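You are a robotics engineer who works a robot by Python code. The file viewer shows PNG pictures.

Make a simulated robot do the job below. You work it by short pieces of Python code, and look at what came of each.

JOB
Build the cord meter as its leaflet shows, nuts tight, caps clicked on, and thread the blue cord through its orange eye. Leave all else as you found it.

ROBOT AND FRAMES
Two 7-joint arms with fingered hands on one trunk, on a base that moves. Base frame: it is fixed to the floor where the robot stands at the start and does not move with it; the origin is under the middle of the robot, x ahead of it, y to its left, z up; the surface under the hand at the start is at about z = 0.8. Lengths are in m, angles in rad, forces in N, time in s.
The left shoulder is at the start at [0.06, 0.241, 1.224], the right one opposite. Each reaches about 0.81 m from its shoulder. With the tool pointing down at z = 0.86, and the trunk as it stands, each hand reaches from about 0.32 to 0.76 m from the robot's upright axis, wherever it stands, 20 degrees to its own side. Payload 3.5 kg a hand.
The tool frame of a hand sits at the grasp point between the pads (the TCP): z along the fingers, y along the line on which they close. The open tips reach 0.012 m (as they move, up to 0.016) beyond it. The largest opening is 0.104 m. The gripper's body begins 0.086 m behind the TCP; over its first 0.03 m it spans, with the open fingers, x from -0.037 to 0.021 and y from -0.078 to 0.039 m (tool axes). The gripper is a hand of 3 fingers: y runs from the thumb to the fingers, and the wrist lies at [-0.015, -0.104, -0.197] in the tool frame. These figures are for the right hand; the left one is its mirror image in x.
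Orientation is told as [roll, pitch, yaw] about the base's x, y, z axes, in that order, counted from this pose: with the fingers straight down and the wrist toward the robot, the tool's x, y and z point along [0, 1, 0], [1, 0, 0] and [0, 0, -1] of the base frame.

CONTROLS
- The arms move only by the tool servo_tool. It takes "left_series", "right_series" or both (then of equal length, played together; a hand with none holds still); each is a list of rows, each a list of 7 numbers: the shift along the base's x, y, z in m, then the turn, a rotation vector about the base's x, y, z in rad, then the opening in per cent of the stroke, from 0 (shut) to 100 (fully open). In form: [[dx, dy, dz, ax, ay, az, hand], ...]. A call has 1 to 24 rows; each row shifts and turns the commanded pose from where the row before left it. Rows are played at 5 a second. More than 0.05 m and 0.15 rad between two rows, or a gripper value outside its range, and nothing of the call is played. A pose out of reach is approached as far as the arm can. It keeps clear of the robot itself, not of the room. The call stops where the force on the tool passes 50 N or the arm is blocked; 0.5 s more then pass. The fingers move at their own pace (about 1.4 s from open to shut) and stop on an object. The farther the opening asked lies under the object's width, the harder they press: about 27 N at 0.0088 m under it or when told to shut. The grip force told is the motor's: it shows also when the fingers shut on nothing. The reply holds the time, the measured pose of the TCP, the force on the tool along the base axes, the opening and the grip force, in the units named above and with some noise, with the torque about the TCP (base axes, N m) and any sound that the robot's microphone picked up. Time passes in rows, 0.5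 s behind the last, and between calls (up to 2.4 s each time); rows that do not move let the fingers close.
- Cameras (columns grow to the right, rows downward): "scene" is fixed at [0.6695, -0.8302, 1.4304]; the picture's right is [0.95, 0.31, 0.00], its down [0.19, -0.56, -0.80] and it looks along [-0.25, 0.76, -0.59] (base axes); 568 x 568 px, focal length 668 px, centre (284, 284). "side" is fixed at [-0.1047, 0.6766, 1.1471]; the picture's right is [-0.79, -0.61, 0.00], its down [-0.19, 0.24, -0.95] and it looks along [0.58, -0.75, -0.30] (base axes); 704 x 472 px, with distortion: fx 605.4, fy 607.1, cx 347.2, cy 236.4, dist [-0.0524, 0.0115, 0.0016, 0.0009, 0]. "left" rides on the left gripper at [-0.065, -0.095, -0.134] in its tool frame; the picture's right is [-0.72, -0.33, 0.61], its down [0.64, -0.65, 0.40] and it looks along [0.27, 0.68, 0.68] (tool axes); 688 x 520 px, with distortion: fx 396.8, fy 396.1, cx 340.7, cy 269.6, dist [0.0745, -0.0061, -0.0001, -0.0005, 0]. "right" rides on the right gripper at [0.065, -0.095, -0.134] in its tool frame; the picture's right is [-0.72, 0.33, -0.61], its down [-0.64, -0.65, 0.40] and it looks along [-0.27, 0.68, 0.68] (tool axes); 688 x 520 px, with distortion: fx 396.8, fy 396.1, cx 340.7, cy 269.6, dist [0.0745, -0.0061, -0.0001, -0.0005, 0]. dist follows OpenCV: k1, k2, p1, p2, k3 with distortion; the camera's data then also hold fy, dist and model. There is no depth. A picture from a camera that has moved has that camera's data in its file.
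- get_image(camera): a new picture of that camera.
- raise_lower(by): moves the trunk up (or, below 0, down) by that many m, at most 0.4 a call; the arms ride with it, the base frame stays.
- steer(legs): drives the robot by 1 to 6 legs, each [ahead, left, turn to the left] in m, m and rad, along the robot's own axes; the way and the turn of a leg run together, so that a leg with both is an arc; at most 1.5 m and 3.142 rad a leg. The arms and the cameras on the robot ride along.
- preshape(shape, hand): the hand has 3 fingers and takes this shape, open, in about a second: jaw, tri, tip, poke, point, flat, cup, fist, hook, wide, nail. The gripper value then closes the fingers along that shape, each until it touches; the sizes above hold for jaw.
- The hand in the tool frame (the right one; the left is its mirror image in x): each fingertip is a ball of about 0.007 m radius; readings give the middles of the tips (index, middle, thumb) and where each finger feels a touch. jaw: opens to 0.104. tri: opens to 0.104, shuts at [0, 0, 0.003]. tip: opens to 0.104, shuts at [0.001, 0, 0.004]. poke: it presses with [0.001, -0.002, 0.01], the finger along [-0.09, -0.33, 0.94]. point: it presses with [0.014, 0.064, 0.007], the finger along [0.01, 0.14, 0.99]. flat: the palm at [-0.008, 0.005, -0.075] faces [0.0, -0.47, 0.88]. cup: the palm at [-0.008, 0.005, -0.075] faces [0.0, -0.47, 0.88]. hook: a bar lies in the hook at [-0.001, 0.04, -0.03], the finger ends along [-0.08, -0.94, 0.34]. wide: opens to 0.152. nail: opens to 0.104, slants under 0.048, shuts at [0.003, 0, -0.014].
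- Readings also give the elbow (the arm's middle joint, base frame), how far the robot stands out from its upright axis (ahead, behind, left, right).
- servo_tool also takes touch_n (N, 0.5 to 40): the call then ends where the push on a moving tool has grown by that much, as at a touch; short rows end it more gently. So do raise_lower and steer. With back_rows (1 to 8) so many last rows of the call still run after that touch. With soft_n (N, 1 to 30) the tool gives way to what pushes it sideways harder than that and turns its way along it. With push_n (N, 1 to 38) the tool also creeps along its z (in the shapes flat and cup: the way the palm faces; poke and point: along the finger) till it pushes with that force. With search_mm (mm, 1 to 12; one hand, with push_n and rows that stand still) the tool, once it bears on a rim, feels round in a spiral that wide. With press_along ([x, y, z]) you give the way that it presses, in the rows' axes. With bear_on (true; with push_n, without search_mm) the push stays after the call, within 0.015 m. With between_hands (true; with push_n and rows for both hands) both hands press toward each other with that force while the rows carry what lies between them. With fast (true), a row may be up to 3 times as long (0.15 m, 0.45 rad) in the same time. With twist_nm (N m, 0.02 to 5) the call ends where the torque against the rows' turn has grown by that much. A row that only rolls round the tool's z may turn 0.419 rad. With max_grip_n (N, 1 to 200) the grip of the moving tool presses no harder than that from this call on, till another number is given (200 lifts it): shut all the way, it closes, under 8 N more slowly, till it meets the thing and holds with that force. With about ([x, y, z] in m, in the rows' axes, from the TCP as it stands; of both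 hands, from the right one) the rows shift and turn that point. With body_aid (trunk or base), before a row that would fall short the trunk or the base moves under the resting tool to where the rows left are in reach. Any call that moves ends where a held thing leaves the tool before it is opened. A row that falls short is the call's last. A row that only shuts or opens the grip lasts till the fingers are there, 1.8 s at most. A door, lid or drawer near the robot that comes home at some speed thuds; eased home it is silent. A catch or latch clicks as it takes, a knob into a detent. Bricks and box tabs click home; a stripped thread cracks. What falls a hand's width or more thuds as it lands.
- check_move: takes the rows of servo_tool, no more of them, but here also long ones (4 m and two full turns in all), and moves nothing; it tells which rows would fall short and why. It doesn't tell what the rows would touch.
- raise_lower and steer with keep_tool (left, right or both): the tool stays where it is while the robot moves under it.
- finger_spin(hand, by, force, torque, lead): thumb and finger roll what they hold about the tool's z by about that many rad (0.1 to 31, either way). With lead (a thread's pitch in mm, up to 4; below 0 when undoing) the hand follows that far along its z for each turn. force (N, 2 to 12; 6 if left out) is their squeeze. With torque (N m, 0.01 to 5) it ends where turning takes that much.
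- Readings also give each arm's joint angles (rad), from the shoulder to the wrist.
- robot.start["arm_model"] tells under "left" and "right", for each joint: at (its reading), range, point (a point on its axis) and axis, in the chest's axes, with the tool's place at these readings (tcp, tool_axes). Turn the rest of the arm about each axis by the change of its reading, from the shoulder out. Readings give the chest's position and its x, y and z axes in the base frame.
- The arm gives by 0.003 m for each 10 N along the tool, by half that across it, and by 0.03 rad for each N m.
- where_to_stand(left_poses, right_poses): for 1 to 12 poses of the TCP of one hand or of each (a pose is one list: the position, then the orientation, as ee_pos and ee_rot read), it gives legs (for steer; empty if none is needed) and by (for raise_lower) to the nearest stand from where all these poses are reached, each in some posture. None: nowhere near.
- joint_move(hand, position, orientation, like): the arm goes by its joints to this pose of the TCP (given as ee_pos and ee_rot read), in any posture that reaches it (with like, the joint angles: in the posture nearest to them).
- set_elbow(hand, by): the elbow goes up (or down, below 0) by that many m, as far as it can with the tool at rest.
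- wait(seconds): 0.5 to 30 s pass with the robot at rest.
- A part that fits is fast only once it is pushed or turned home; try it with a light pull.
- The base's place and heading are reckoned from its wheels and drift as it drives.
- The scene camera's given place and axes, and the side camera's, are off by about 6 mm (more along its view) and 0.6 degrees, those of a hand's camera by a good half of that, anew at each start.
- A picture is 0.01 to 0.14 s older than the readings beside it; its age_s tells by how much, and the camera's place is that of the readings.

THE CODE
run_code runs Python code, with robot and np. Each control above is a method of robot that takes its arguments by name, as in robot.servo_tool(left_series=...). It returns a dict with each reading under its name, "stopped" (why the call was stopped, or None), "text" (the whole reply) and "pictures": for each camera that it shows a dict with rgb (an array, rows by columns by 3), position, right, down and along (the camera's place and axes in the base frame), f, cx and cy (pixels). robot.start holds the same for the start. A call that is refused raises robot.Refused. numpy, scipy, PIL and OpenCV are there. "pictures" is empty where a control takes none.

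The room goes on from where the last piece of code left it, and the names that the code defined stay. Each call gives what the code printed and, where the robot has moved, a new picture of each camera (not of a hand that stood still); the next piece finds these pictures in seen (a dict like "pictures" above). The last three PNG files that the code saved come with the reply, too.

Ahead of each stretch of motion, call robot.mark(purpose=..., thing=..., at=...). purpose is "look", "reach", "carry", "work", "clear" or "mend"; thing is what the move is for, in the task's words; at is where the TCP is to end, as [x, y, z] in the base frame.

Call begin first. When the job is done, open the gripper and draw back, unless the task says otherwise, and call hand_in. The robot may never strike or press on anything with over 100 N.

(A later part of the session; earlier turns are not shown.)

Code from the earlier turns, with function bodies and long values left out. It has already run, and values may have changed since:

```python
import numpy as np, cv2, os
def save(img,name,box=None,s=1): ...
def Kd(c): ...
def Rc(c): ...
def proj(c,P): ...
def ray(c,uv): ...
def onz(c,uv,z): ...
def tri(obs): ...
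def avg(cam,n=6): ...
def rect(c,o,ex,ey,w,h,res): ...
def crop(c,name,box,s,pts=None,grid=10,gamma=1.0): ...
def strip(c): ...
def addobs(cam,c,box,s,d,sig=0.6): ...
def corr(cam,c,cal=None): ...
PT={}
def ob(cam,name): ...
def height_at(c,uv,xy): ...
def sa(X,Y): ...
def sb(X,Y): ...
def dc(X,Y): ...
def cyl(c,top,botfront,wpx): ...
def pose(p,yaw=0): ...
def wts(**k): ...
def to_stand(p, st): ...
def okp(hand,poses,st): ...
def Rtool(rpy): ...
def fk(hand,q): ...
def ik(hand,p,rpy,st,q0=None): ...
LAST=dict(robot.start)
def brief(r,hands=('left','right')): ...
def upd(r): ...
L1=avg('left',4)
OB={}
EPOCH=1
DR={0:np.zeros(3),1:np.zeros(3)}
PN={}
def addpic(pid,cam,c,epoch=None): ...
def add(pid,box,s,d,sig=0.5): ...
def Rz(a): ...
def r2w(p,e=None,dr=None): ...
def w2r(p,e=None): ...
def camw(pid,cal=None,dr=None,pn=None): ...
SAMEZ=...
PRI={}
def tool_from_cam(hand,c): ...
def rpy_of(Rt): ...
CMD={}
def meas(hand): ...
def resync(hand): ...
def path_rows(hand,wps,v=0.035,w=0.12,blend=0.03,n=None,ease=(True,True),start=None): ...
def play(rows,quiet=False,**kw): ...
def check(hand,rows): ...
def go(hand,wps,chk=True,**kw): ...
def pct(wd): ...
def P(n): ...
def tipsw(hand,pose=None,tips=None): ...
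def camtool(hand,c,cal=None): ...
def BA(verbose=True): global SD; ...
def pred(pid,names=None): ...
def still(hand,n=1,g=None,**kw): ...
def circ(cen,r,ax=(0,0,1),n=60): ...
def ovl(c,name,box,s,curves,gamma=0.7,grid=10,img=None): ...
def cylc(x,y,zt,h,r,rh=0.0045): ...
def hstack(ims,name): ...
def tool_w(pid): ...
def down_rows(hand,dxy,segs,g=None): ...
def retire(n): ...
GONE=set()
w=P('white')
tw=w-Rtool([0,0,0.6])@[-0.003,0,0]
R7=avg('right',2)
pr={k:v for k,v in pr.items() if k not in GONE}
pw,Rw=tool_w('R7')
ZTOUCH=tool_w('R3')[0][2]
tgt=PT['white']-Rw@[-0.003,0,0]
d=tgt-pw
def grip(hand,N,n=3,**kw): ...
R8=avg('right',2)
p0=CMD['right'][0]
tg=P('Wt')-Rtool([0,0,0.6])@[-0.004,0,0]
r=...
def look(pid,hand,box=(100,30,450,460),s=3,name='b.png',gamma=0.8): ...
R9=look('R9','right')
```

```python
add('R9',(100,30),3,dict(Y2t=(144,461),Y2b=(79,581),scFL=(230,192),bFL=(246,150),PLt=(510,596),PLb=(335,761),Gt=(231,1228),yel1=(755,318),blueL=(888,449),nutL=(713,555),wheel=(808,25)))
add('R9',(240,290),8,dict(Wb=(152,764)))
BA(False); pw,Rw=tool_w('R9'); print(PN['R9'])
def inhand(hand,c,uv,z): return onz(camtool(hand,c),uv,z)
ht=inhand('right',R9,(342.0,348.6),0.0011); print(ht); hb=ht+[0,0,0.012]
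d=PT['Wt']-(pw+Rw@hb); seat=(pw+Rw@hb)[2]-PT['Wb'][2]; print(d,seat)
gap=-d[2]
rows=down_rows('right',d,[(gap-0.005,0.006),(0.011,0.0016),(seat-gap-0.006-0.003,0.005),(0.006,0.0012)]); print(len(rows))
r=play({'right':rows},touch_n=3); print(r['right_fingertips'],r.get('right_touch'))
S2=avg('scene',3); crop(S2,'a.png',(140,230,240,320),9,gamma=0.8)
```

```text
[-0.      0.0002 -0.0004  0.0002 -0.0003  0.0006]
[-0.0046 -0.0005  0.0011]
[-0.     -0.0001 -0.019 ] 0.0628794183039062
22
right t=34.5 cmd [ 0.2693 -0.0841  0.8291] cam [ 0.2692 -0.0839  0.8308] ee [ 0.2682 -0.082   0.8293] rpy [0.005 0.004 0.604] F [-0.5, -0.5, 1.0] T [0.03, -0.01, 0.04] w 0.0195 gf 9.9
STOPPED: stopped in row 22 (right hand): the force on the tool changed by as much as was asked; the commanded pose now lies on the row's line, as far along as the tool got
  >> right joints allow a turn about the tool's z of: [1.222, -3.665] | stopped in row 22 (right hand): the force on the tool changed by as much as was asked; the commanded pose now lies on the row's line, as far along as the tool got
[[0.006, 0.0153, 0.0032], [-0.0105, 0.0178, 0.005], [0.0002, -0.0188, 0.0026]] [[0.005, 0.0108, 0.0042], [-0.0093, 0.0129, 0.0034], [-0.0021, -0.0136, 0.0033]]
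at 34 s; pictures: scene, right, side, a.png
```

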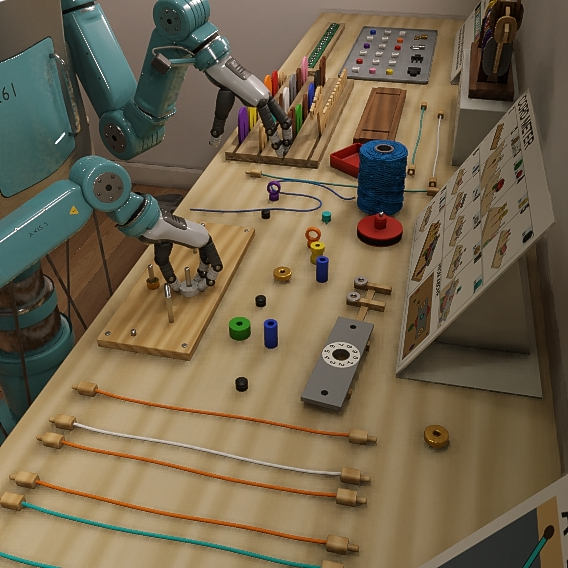

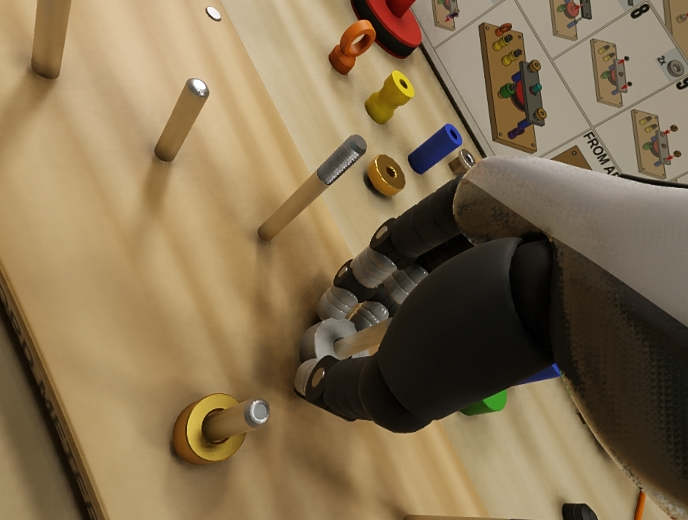

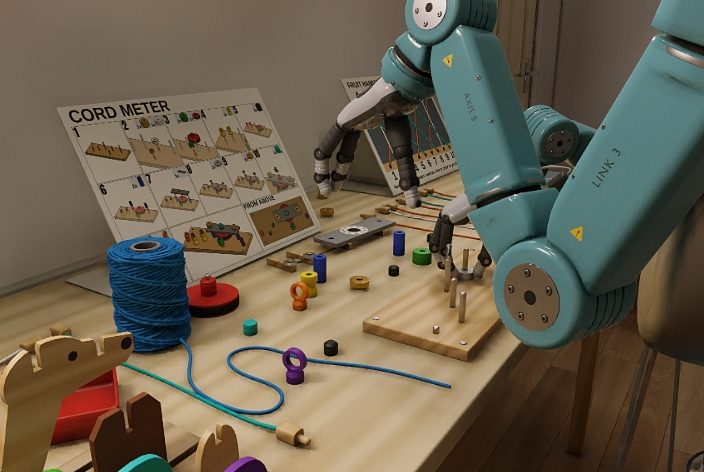

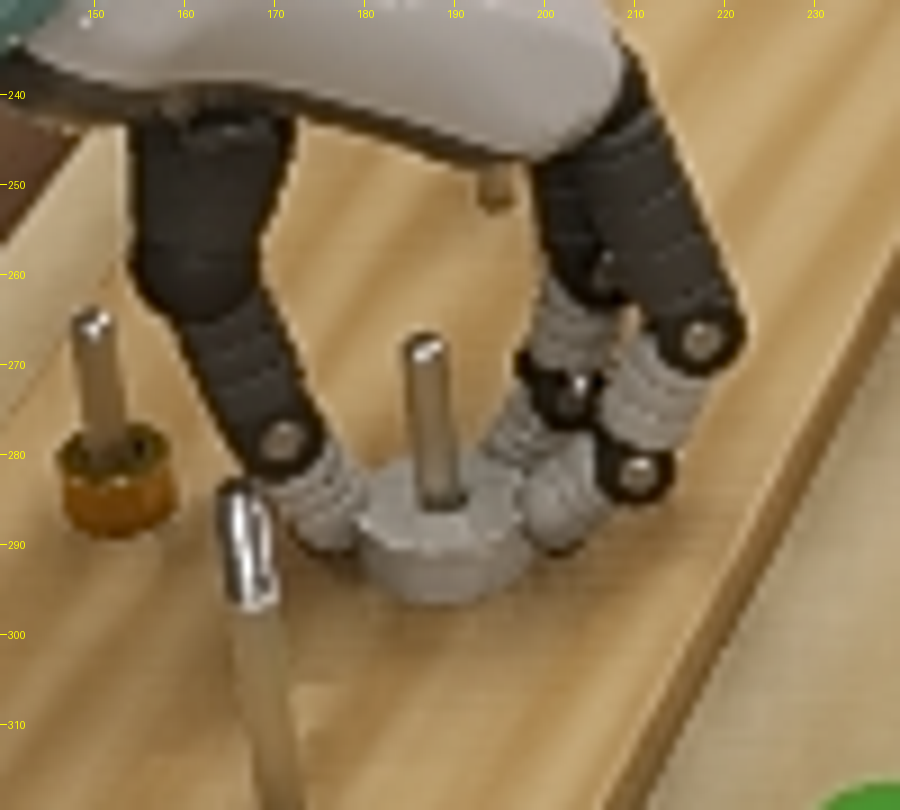

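```python
def release(hand,wd,up=0.0015):
    w0=LAST[hand+'_width']; mid=(w0+wd)/2+0.003
    r=play({hand:[[0,0,0,0,0,0,pct(mid)],[0,0,up/2,0,0,0,pct(wd)],[0,0,up/2,0,0,0,pct(wd)]]},quiet=True); print('released',r[hand+'_width'],r.get(hand+'_touch')); return r
p0=CMD['right'][0]; tw=P('green')-Rtool([0,0,0.8])@[-0.004,0,0]
robot.mark(purpose='clear',thing='white spacer',at=[p0[0],p0[1],0.88])
release('right',0.039)
robot.mark(purpose='reach',thing='green roller',at=[tw[0],tw[1],0.818])
r=go('right',[([p0[0],p0[1],0.90],None,None),([tw[0]-0.01,tw[1],0.90],0.8,pct(0.047)),([tw[0],tw[1],0.85],0.8,None)],v=0.03,blend=0.02)
R10=look('R10','right',(100,100,430,440),4)
```

```text
>> right joints allow a turn about the tool's z of: [1.222, -3.665]
released 0.0372 None
right t=39.0 cmd [ 0.3738 -0.1387  0.85  ] cam [ 0.3755 -0.1378  0.85  ] ee [ 0.3746 -0.1365  0.8478] rpy [-0.001 -0.005  0.799] F [-0.2, 0.9, 0.2] T [0.0, 0.01, -0.01] w 0.0459 gf 0.0
  >> right joints allow a turn about the tool's z of: [2.094, -1.745]
{'blueL': [1011, 5], 'blueR': [1237, 1030], 'pNL': [1321, 635], 'wash1': [1168, 193], 'wash2': [1229, 376], 'capM': [691, 514], 'green': [816, 1062], 'nutL': [639, 81]}
at 39 s; pictures: scene, right, side, b.png
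```

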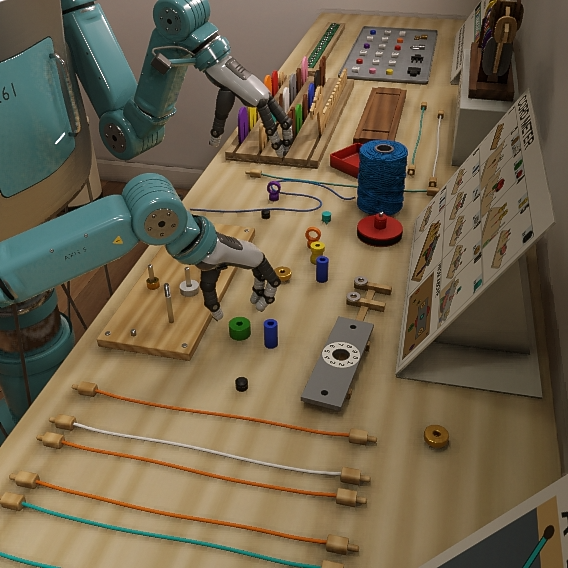

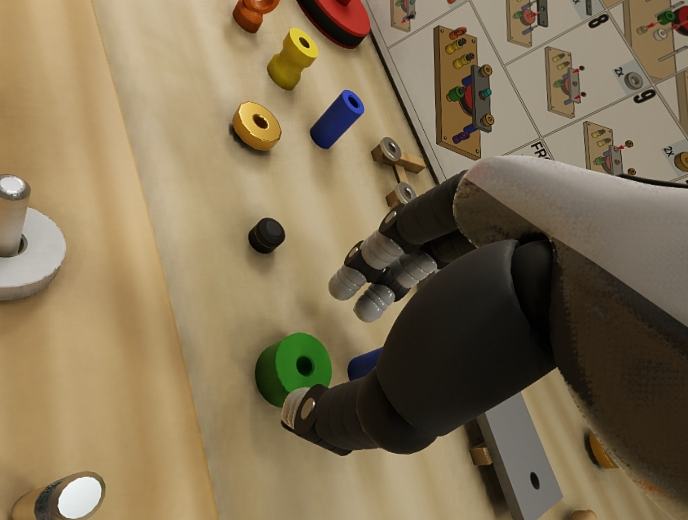

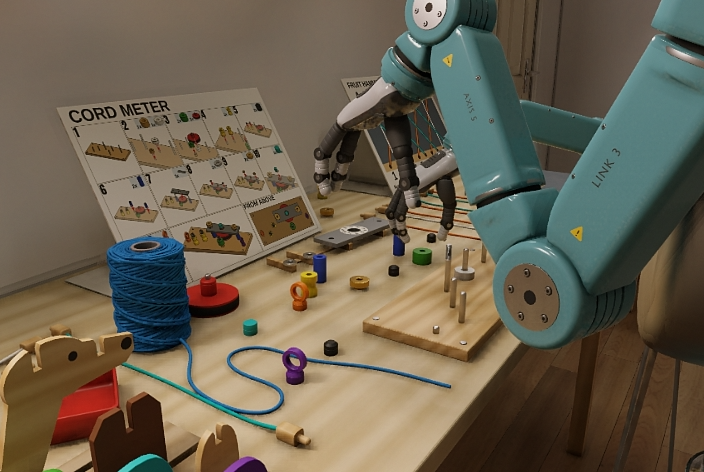

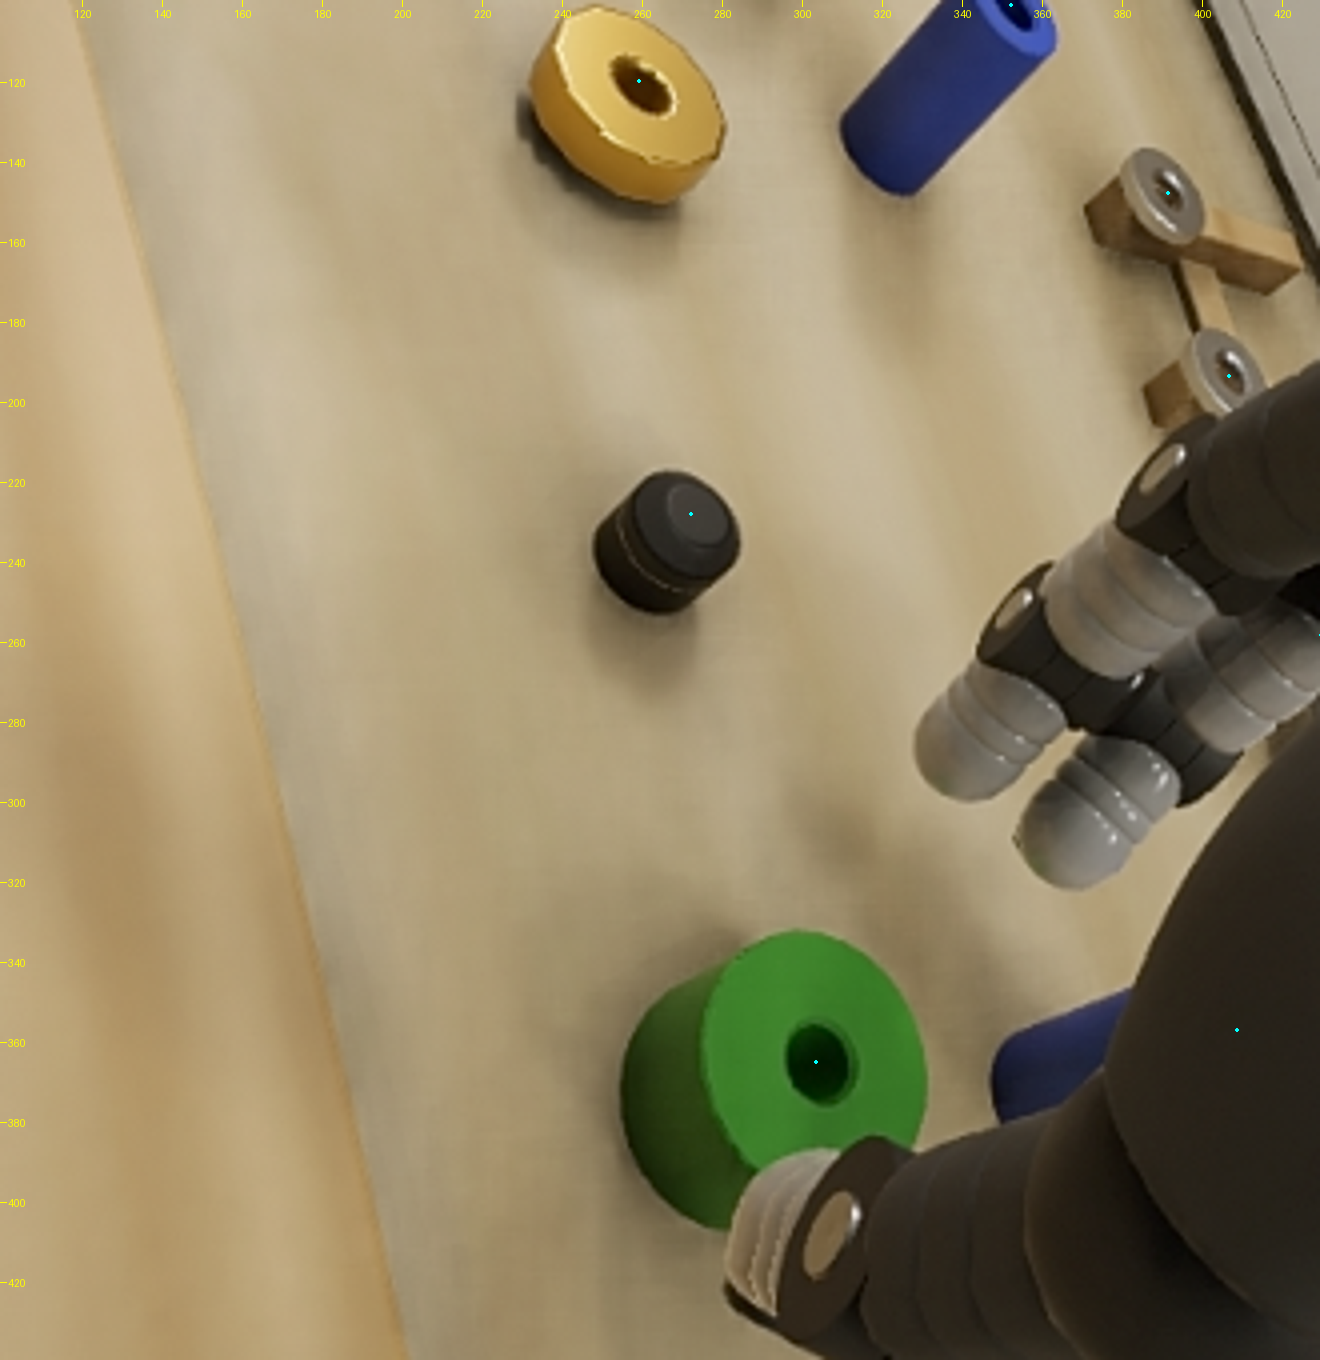

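```python
add('R10',(100,100),4,dict(green=(821,1062),capM=(697,515),nutL=(643,85),wash1=(1170,190),wash2=(1231,372)))
BA(False); pw,Rw=tool_w('R10'); print(PN['R10'],pw,PT['green'])
tgt=PT['green']-Rw@[-0.004,0,0]; tgt[2]=ZTOUCH+0.004; d=tgt-pw; print(d); ZG=tgt[2]-PT['green'][2]
p0=CMD['right'][0]
r=go('right',[(p0+[d[0],d[1],-0.008],None,None),(p0+d,None,None)],v=0.009,blend=0.004)
r=grip('right',10,5)
if r['right_width']>0.015:
    retire('green')
    p0=CMD['right'][0]; tg=P('Gt')-Rtool([0,0,0.8])@[-0.0045,0,0]
    robot.mark(purpose='carry',thing='green roller to the front pin',at=[tg[0],tg[1],0.846])
    r=go('right',[([p0[0],p0[1],0.89],None,None),([0.33,-0.125,0.918],None,None),([tg[0]+0.01,tg[1],0.918],None,None),([tg[0],tg[1],0.892],None,None)],v=0.03,blend=0.015)
    print(r['right_fingertips'],r.get('right_touch'))
    R11=look('R11','right',(120,50,520,500),3)
    crop(R11,'a.png',(240,290,400,410),8,gamma=0.6)
```

```text
[-0.0004  0.0001 -0.0002  0.      0.0003 -0.0006] [ 0.3743 -0.139   0.8498] [ 0.3759 -0.1428  0.8218]
[-0.0012 -0.001  -0.0319]
right t=40.5 cmd [ 0.3726 -0.1396  0.8181] cam [ 0.3735 -0.138   0.8184] ee [ 0.3738 -0.1383  0.8175] rpy [-0.002 -0.005  0.799] F [0.2, -0.2, 0.2] T [-0.03, 0.01, -0.02] w 0.0459 gf 0.1
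  >> right joints allow a turn about the tool's z of: [2.094, -1.571]
right t=42.7 cmd [ 0.3726 -0.1396  0.8181] cam [ 0.3735 -0.1381  0.8183] ee [ 0.3738 -0.1384  0.8175] rpy [-0.002 -0.005  0.799] F [-0.6, 0.8, 0.2] T [-0.04, -0.07, 0.0] w 0.0228 gf 7.0
  >> right joints allow a turn about the tool's z of: [2.094, -1.571]
[[0.0059, 0.0167, 0.0042], [-0.0124, 0.0189, 0.0047], [0.0002, -0.0199, 0.0033]] [[0.0055, 0.0129, 0.0043], [-0.0092, 0.0136, 0.0051], [-0.0013, -0.0153, 0.0034]]
right t=45.3 cmd [ 0.2077 -0.0886  0.892 ] cam [ 0.2067 -0.0855  0.8932] ee [ 0.2063 -0.0873  0.8897] rpy [-0.001 -0.007  0.798] F [-0.2, 0.0, -0.5] T [0.02, -0.01, 0.01] w 0.0228 gf 7.4
  >> right joints allow a turn about the tool's z of: [1.047, -3.491]
[[0.0055, 0.0164, 0.0038], [-0.011, 0.0188, 0.0042], [0.0014, -0.0202, 0.0028]] [[0.0038, 0.0123, 0.004], [-0.0088, 0.0139, 0.0034], [-0.0025, -0.014, 0.0027]]
{'SOb': [267, 204], 'SOt': [280, 183], 'Y1b': [258, 361], 'Y2b': [419, 512], 'bFL': [548, 216], 'blueL': [1020, 512], 'capL': [485, 36], 'lBL': [1196, 625], 'pNL': [1173, 826], 'scFL': [535, 245], 'wash1': [1064, 566], 'wash2': [1107, 673], 'wheel': [975, 166], 'yel1': [915, 390], 'Gb': [426, 1022], 'Gt': [543, 972], 'PLb': [577, 681], 'PLt': [773, 546], 'PRb': [791, 1322], 'PRt': [1082, 1311], 'Wb': [664, 945], 'Wt': [803, 890], 'Y1t': [337, 246], 'Y2t': [510, 419], 'capM': [924, 812], 'nutL': [862, 580], 'teal': [726, 96], 'bNL': [6, 78], 'scNL': [84, 139]}
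at 45 s; pictures: scene, right, side, b.png, a.png
```

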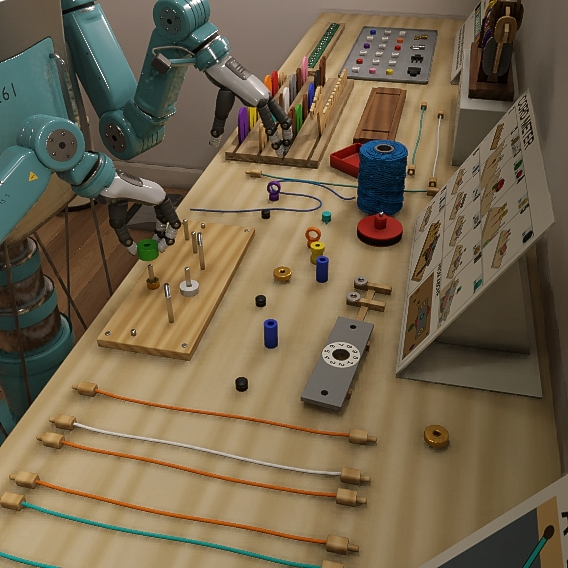

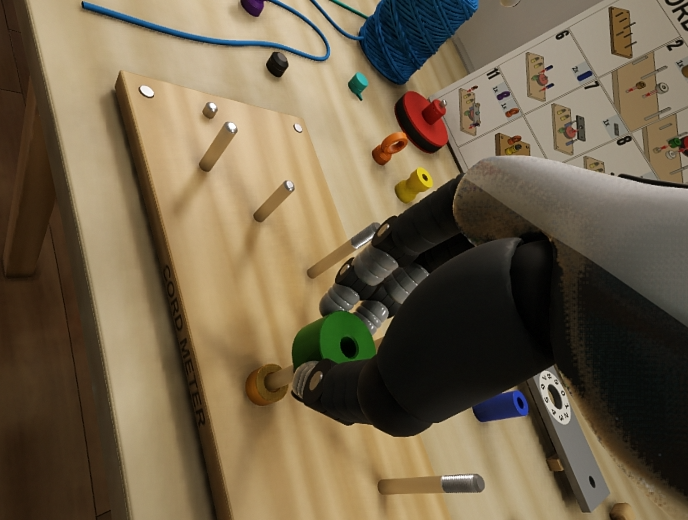

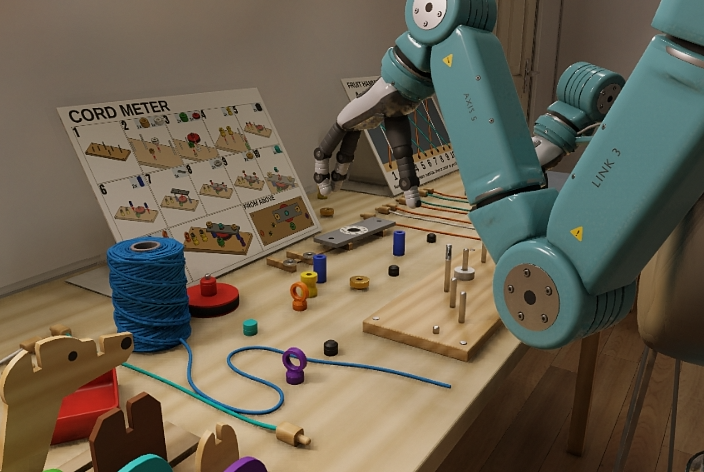

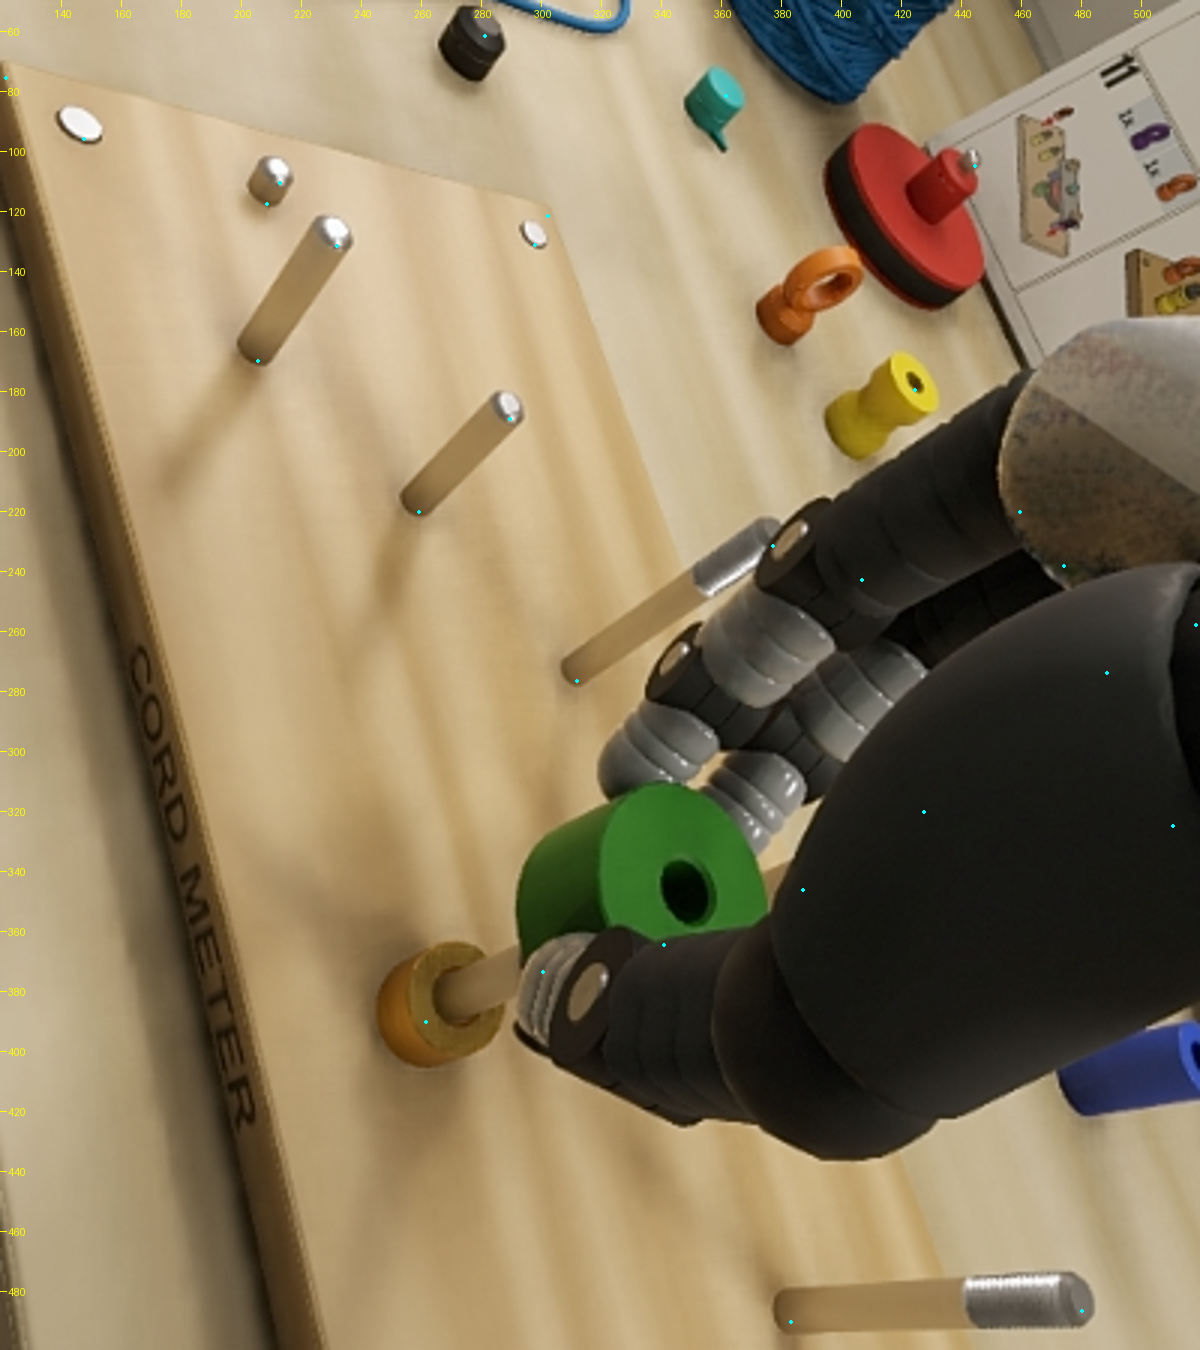

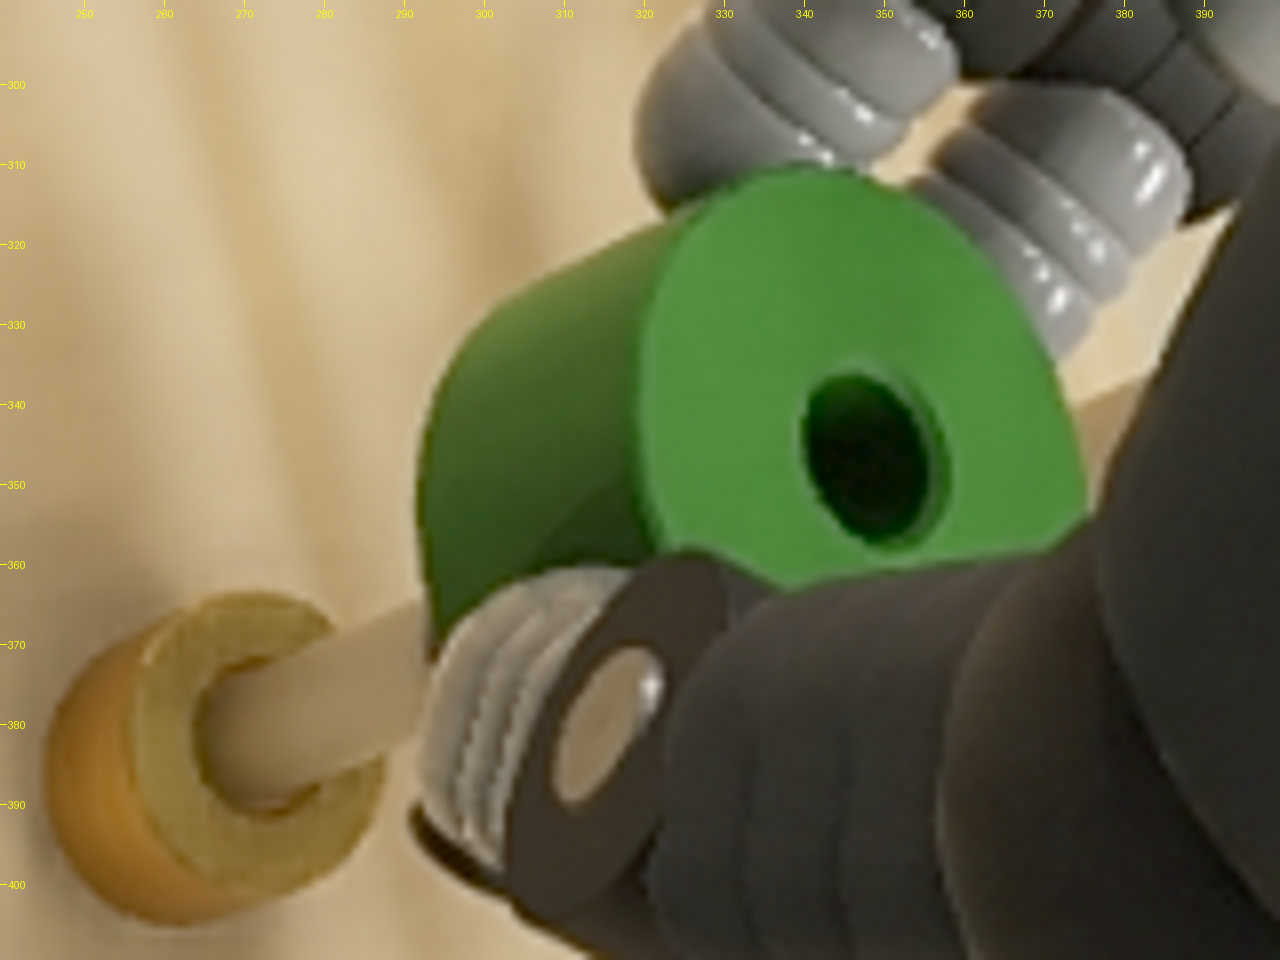

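```python
add('R11',(120,50),3,dict(scNL=(80,124),SOt=(278,169),Y1t=(335,232),Y1b=(257,346),Y2t=(509,406),Y2b=(418,499),scFL=(534,234),bFL=(548,204),PLb=(577,670),PRt=(1078,1300),PRb=(789,1311),yel1=(914,382),wheel=(973,159),teal=(726,87),capL=(485,24)))
BA(False); pw,Rw=tool_w('R11'); print(PN['R11'])
ht=inhand('right',R11,(348.7,345.8),ZG); print(ht); hb=ht+[0,0,0.02]
def insert(hand,pid,hb,top,zseat,touch=3,extra=0.003,**kw):
    pw,Rw=tool_w(pid); b=pw+Rw@hb; d=np.array(top)-b; gap=-d[2]; seat=b[2]-zseat; print('shift',d,'seat',seat)
    d=Rz(-DR[EPOCH][2])@d
    rest=seat-gap-0.006-0.003
    rows=down_rows(hand,d,[(gap-0.004,0.006),(0.010,0.0017)]+([(rest,0.005)] if rest>0.001 else [])+[(0.003+extra+(rest if rest<=0.001 else 0),0.0012)]); print(len(rows))
    z0=CMD[hand][0][2]; r=play({hand:rows},touch_n=touch,**kw); print('went down',z0-CMD[hand][0][2],'of',seat,r[hand+'_fingertips'],r.get(hand+'_touch')); return r
r=insert('right','R11',hb,PT['Gt'],PT['Gb'][2]+0.012)
S2=avg('scene',3); crop(S2,'a.png',(110,220,210,310),9,gamma=0.8)
```

```text
[ 0.0004 -0.0015 -0.0011 -0.0013 -0.0002 -0.0002]
[-0.0044 -0.001  -0.0039]
shift [ 0.0008 -0.0007 -0.0187] seat 0.0458878893239979
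18
right t=48.5 cmd [ 0.2085 -0.0893  0.8431] cam [ 0.2086 -0.0883  0.8561] ee [ 0.2085 -0.0881  0.8549] rpy [-0.    -0.004  0.797] F [-1.3, 0.5, -0.3] T [-0.01, -0.01, 0.01] w 0.0225 gf 8.8
STOPPED: stopped in row 14 (right hand): the force on the tool changed by as much as was asked; the commanded pose now lies on the row's line, as far along as the tool got
  >> right joints allow a turn about the tool's z of: [1.396, -4.014] | stopped in row 14 (right hand): the force on the tool changed by as much as was asked; the commanded pose now lies on the row's line, as far along as the tool got
went down 0.03591422181709525 of 0.0458878893239979 [[0.0055, 0.0164, 0.0038], [-0.0107, 0.0179, 0.0043], [-0.0004, -0.0212, 0.0031]] [[0.0036, 0.0119, 0.0035], [-0.0086, 0.0126, 0.0036], [-0.002, -0.0164, 0.0033]]
at 49 s; pictures: scene, right, side, a.png
```

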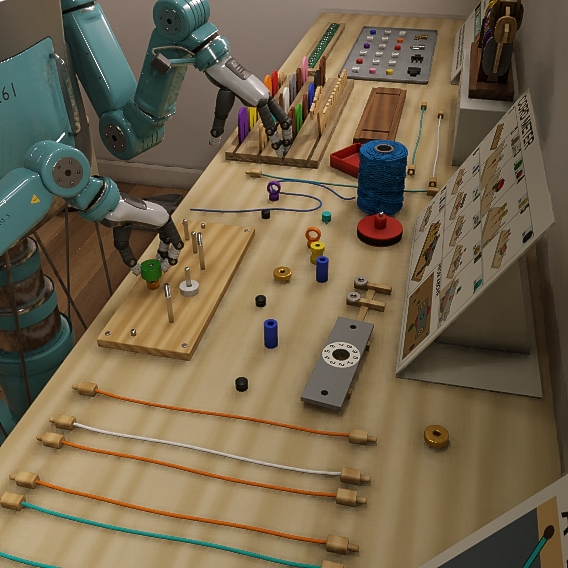

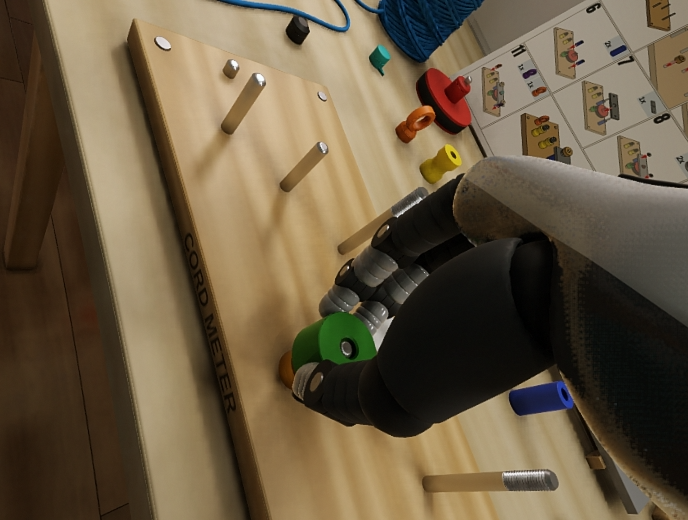

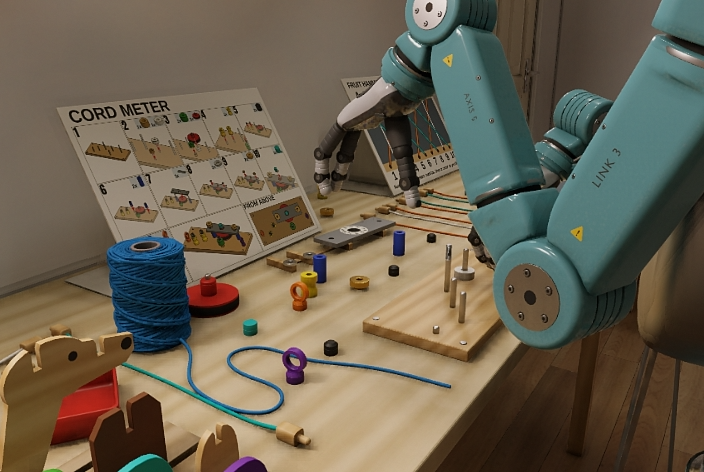

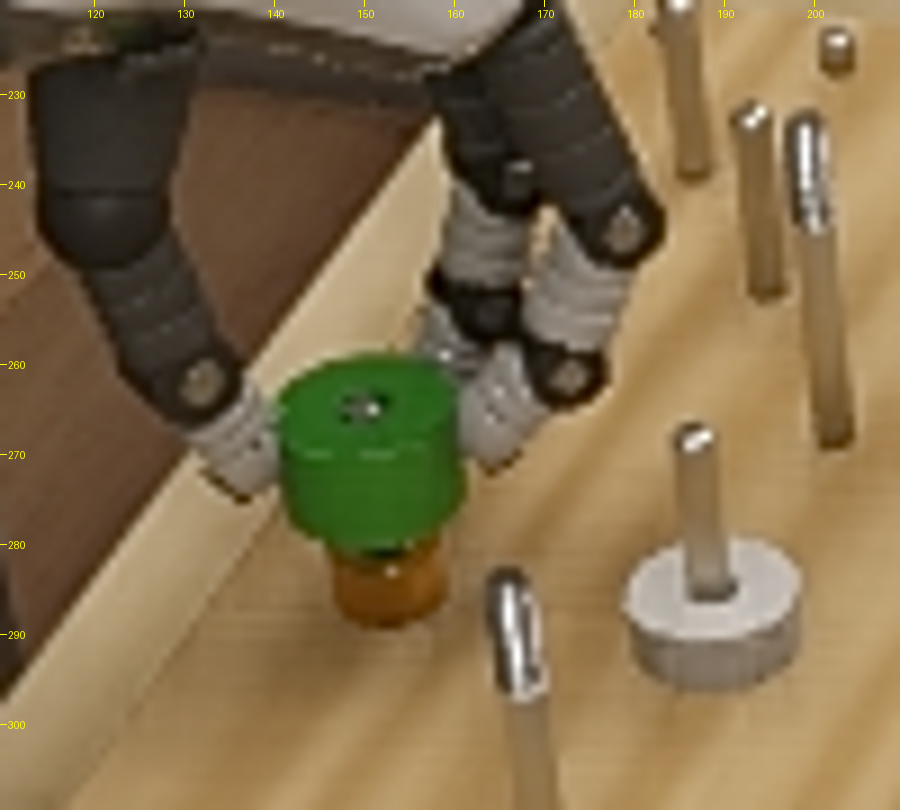

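```python
z0=CMD['right'][0][2]
r=play({'right':down_rows('right',[-0.0005,0.0002],[(0.006,0.003),(0.0075,0.0012)])},touch_n=4); print(z0-CMD['right'][0][2])
S2=avg('scene',3); crop(S2,'a.png',(110,220,210,310),9,gamma=0.8)
crop(L1,'b.png',(270,220,400,340),8,gamma=0.8)
crop(R11,'c.png',(380,75,470,165),10,gamma=0.8)
```

```text
right t=50.9 cmd [ 0.2081 -0.0881  0.8426] cam [ 0.2079 -0.0878  0.8458] ee [ 0.2083 -0.0873  0.8446] rpy [-0.002 -0.004  0.798] F [-0.5, -0.1, 1.5] T [-0.03, 0.0, -0.02] w 0.0232 gf 9.7
STOPPED: stopped in row 9 (right hand): the force on the tool changed by as much as was asked; the commanded pose now lies on the row's line, as far along as the tool got
  >> right joints allow a turn about the tool's z of: [1.396, -4.014] | stopped in row 9 (right hand): the force on the tool changed by as much as was asked; the commanded pose now lies on the row's line, as far along as the tool got
0.010269766340623043
at 51 s; pictures: scene, right, side, a.png, b.png, c.png
```

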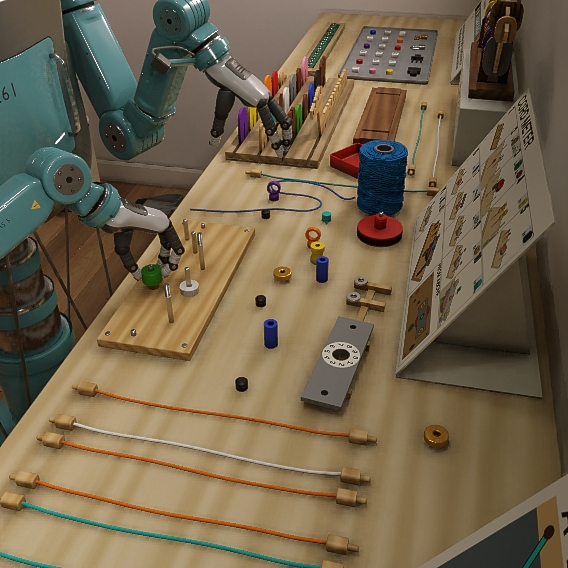

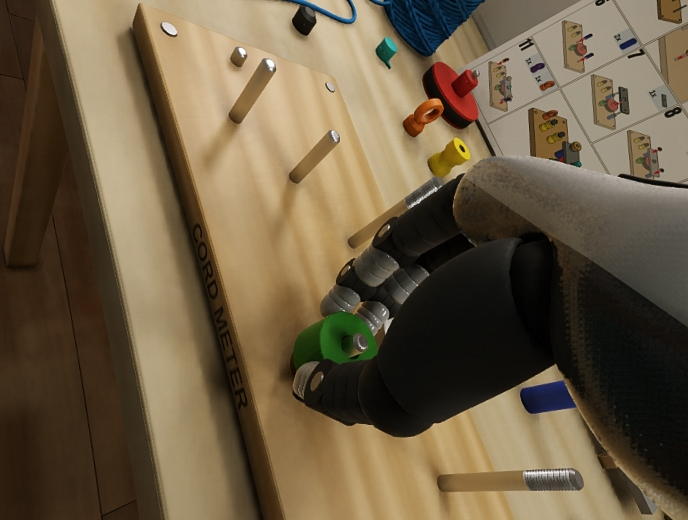

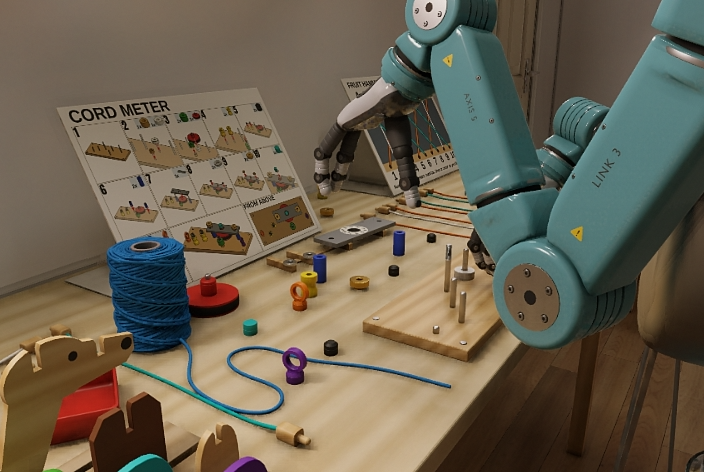

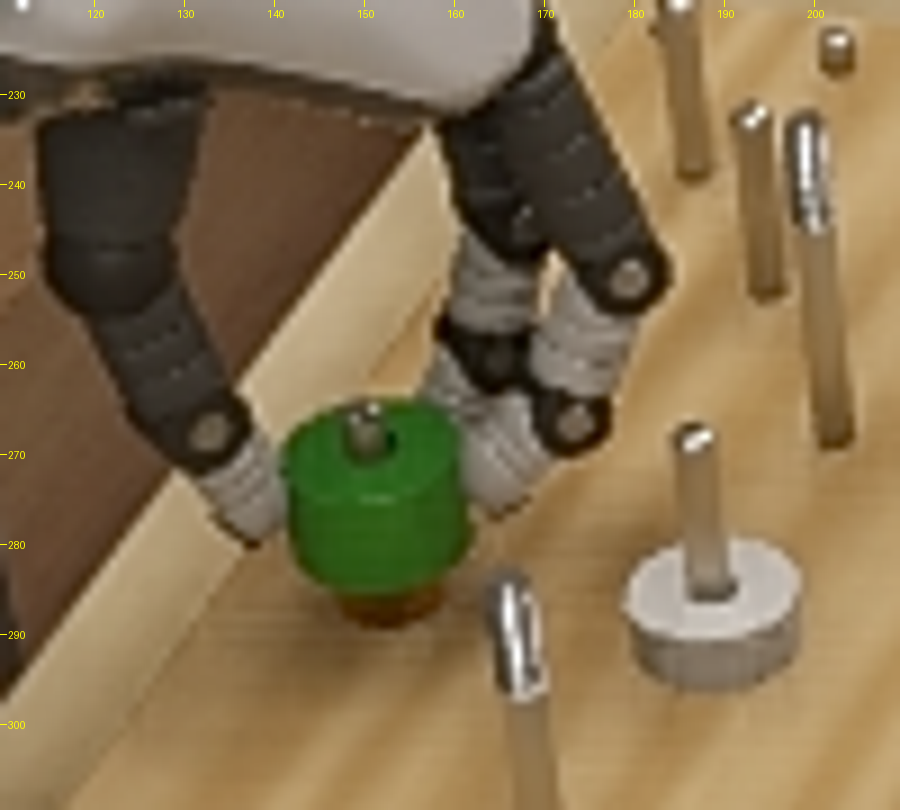

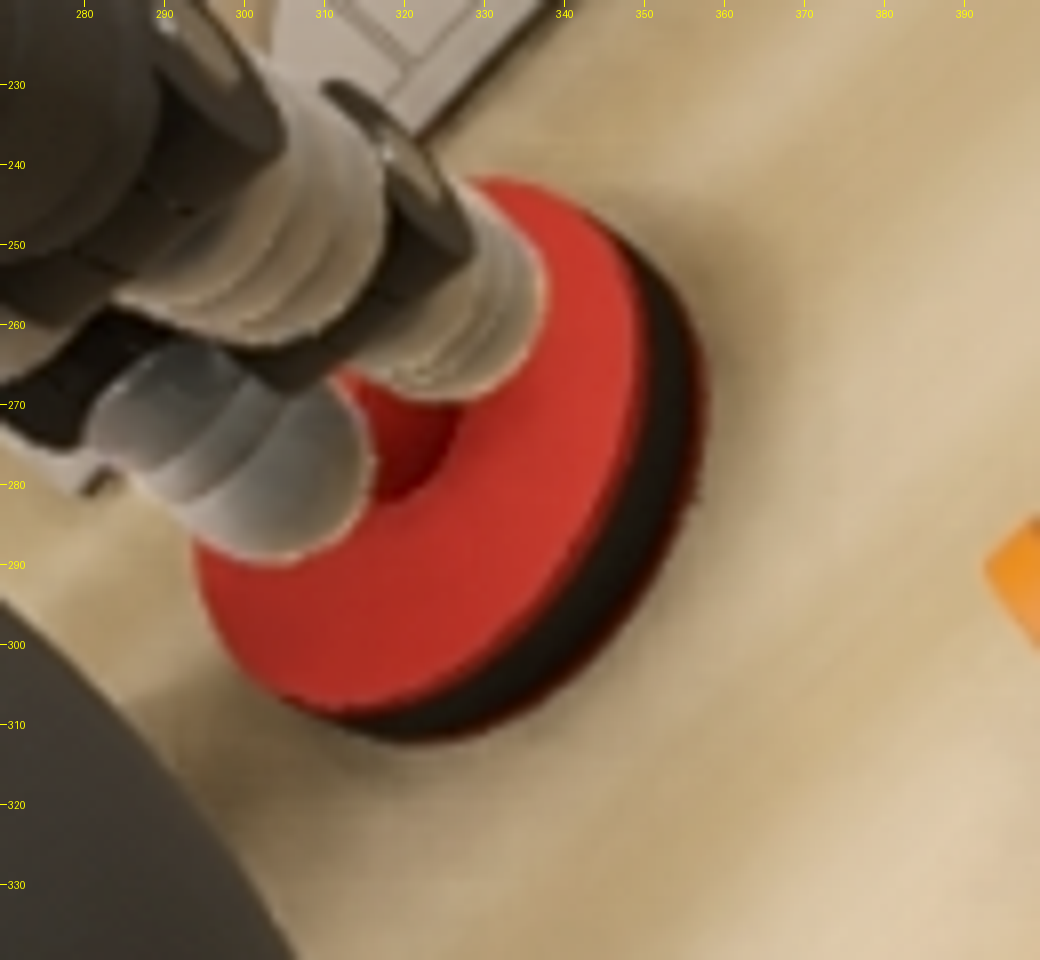

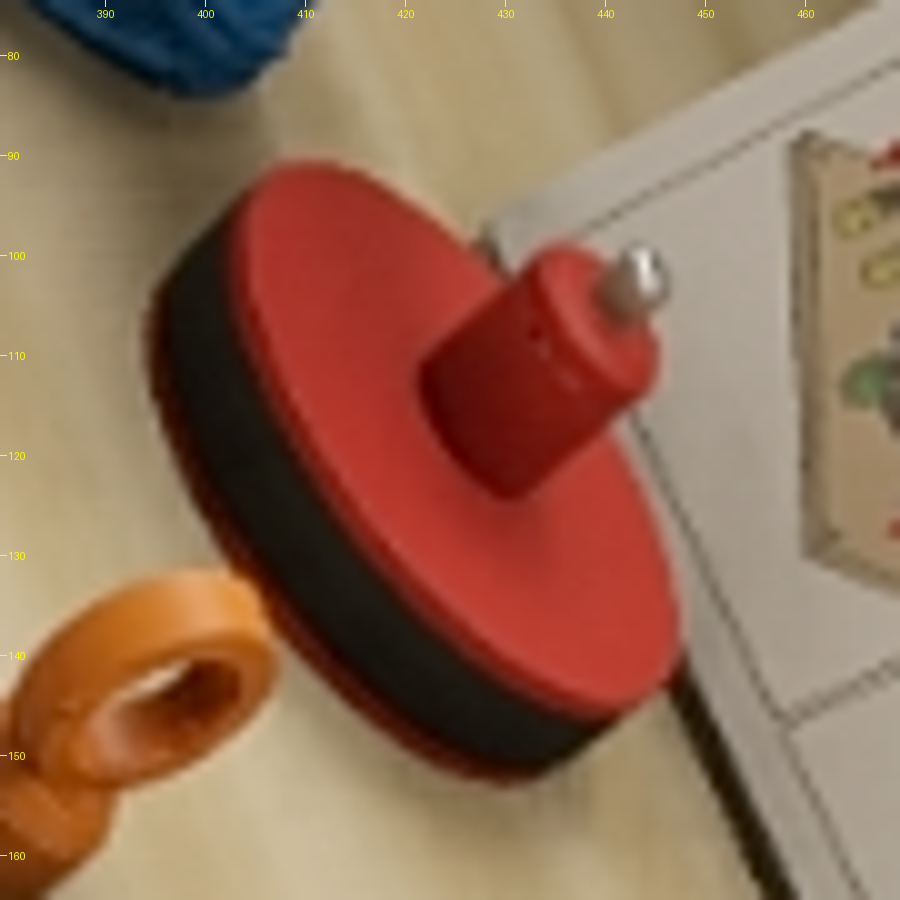

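```python
p0=CMD['right'][0]
robot.mark(purpose='clear',thing='green roller',at=[0.36,-0.32,0.96])
release('right',0.041)
resync('left'); CMD['left']=[np.array([0.3018,0.114,0.9775]),Rtool([-0.001,0,0.002])]
tw=P('wheel')-Rtool([0,0,-0.3])@[0.004,0,0]
rr=path_rows('right',[([p0[0],p0[1],0.915],None,None),([0.36,-0.32,0.96],0.2,pct(0.04))],v=0.03,blend=0.02)
rl=path_rows('left',[([tw[0]-0.02,tw[1]-0.005,0.93],-0.3,pct(0.037)),([tw[0],tw[1],0.875],-0.3,None)],v=0.03,blend=0.03)
print(check('right',rr),check('left',rl))
robot.mark(purpose='reach',thing='red wheel',at=[tw[0],tw[1],0.836])
r=play({'right':rr,'left':rl}); print(r['left_fingertips'])
L2=look('L2','left',(220,60,688,480),3)
crop(L2,'a.png',(270,250,450,430),7,proj(camtool('left',L2),r['left_fingertips']),gamma=0.8)
```

```text
>> right joints allow a turn about the tool's z of: [1.396, -4.014]
released 0.0413 None
every row is in reach every row is in reach
right t=56.1 cmd [ 0.36 -0.32  0.96] cam [ 0.3607 -0.3215  0.9603] ee [ 0.3611 -0.3204  0.9592] rpy [-0.001  0.006  0.198] F [0.0, 0.0, -1.1] T [0.0, -0.01, -0.01] w 0.0413 gf 0.1
left t=56.1 cmd [0.5151 0.1853 0.875 ] cam [0.5151 0.1846 0.8759] ee [0.5149 0.1848 0.8769] rpy [ 0.006 -0.001 -0.3  ] F [0.7, -0.6, -0.6] T [0.01, 0.02, 0.02] w 0.0360 gf 0.1
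  >> left joints allow a turn about the tool's z of: [0.698, -1.571] | right joints allow a turn about the tool's z of: [0.873, -3.316]
[[-0.0065, 0.0242, 0.004], [0.0108, 0.0254, 0.0038], [0.0002, -0.026, 0.0032]]
{'lBL': [845, 16], 'wash1': [1167, 180], 'wheel': [487, 932]}
at 56 s; pictures: scene, right, left, side, b.png, a.png
```

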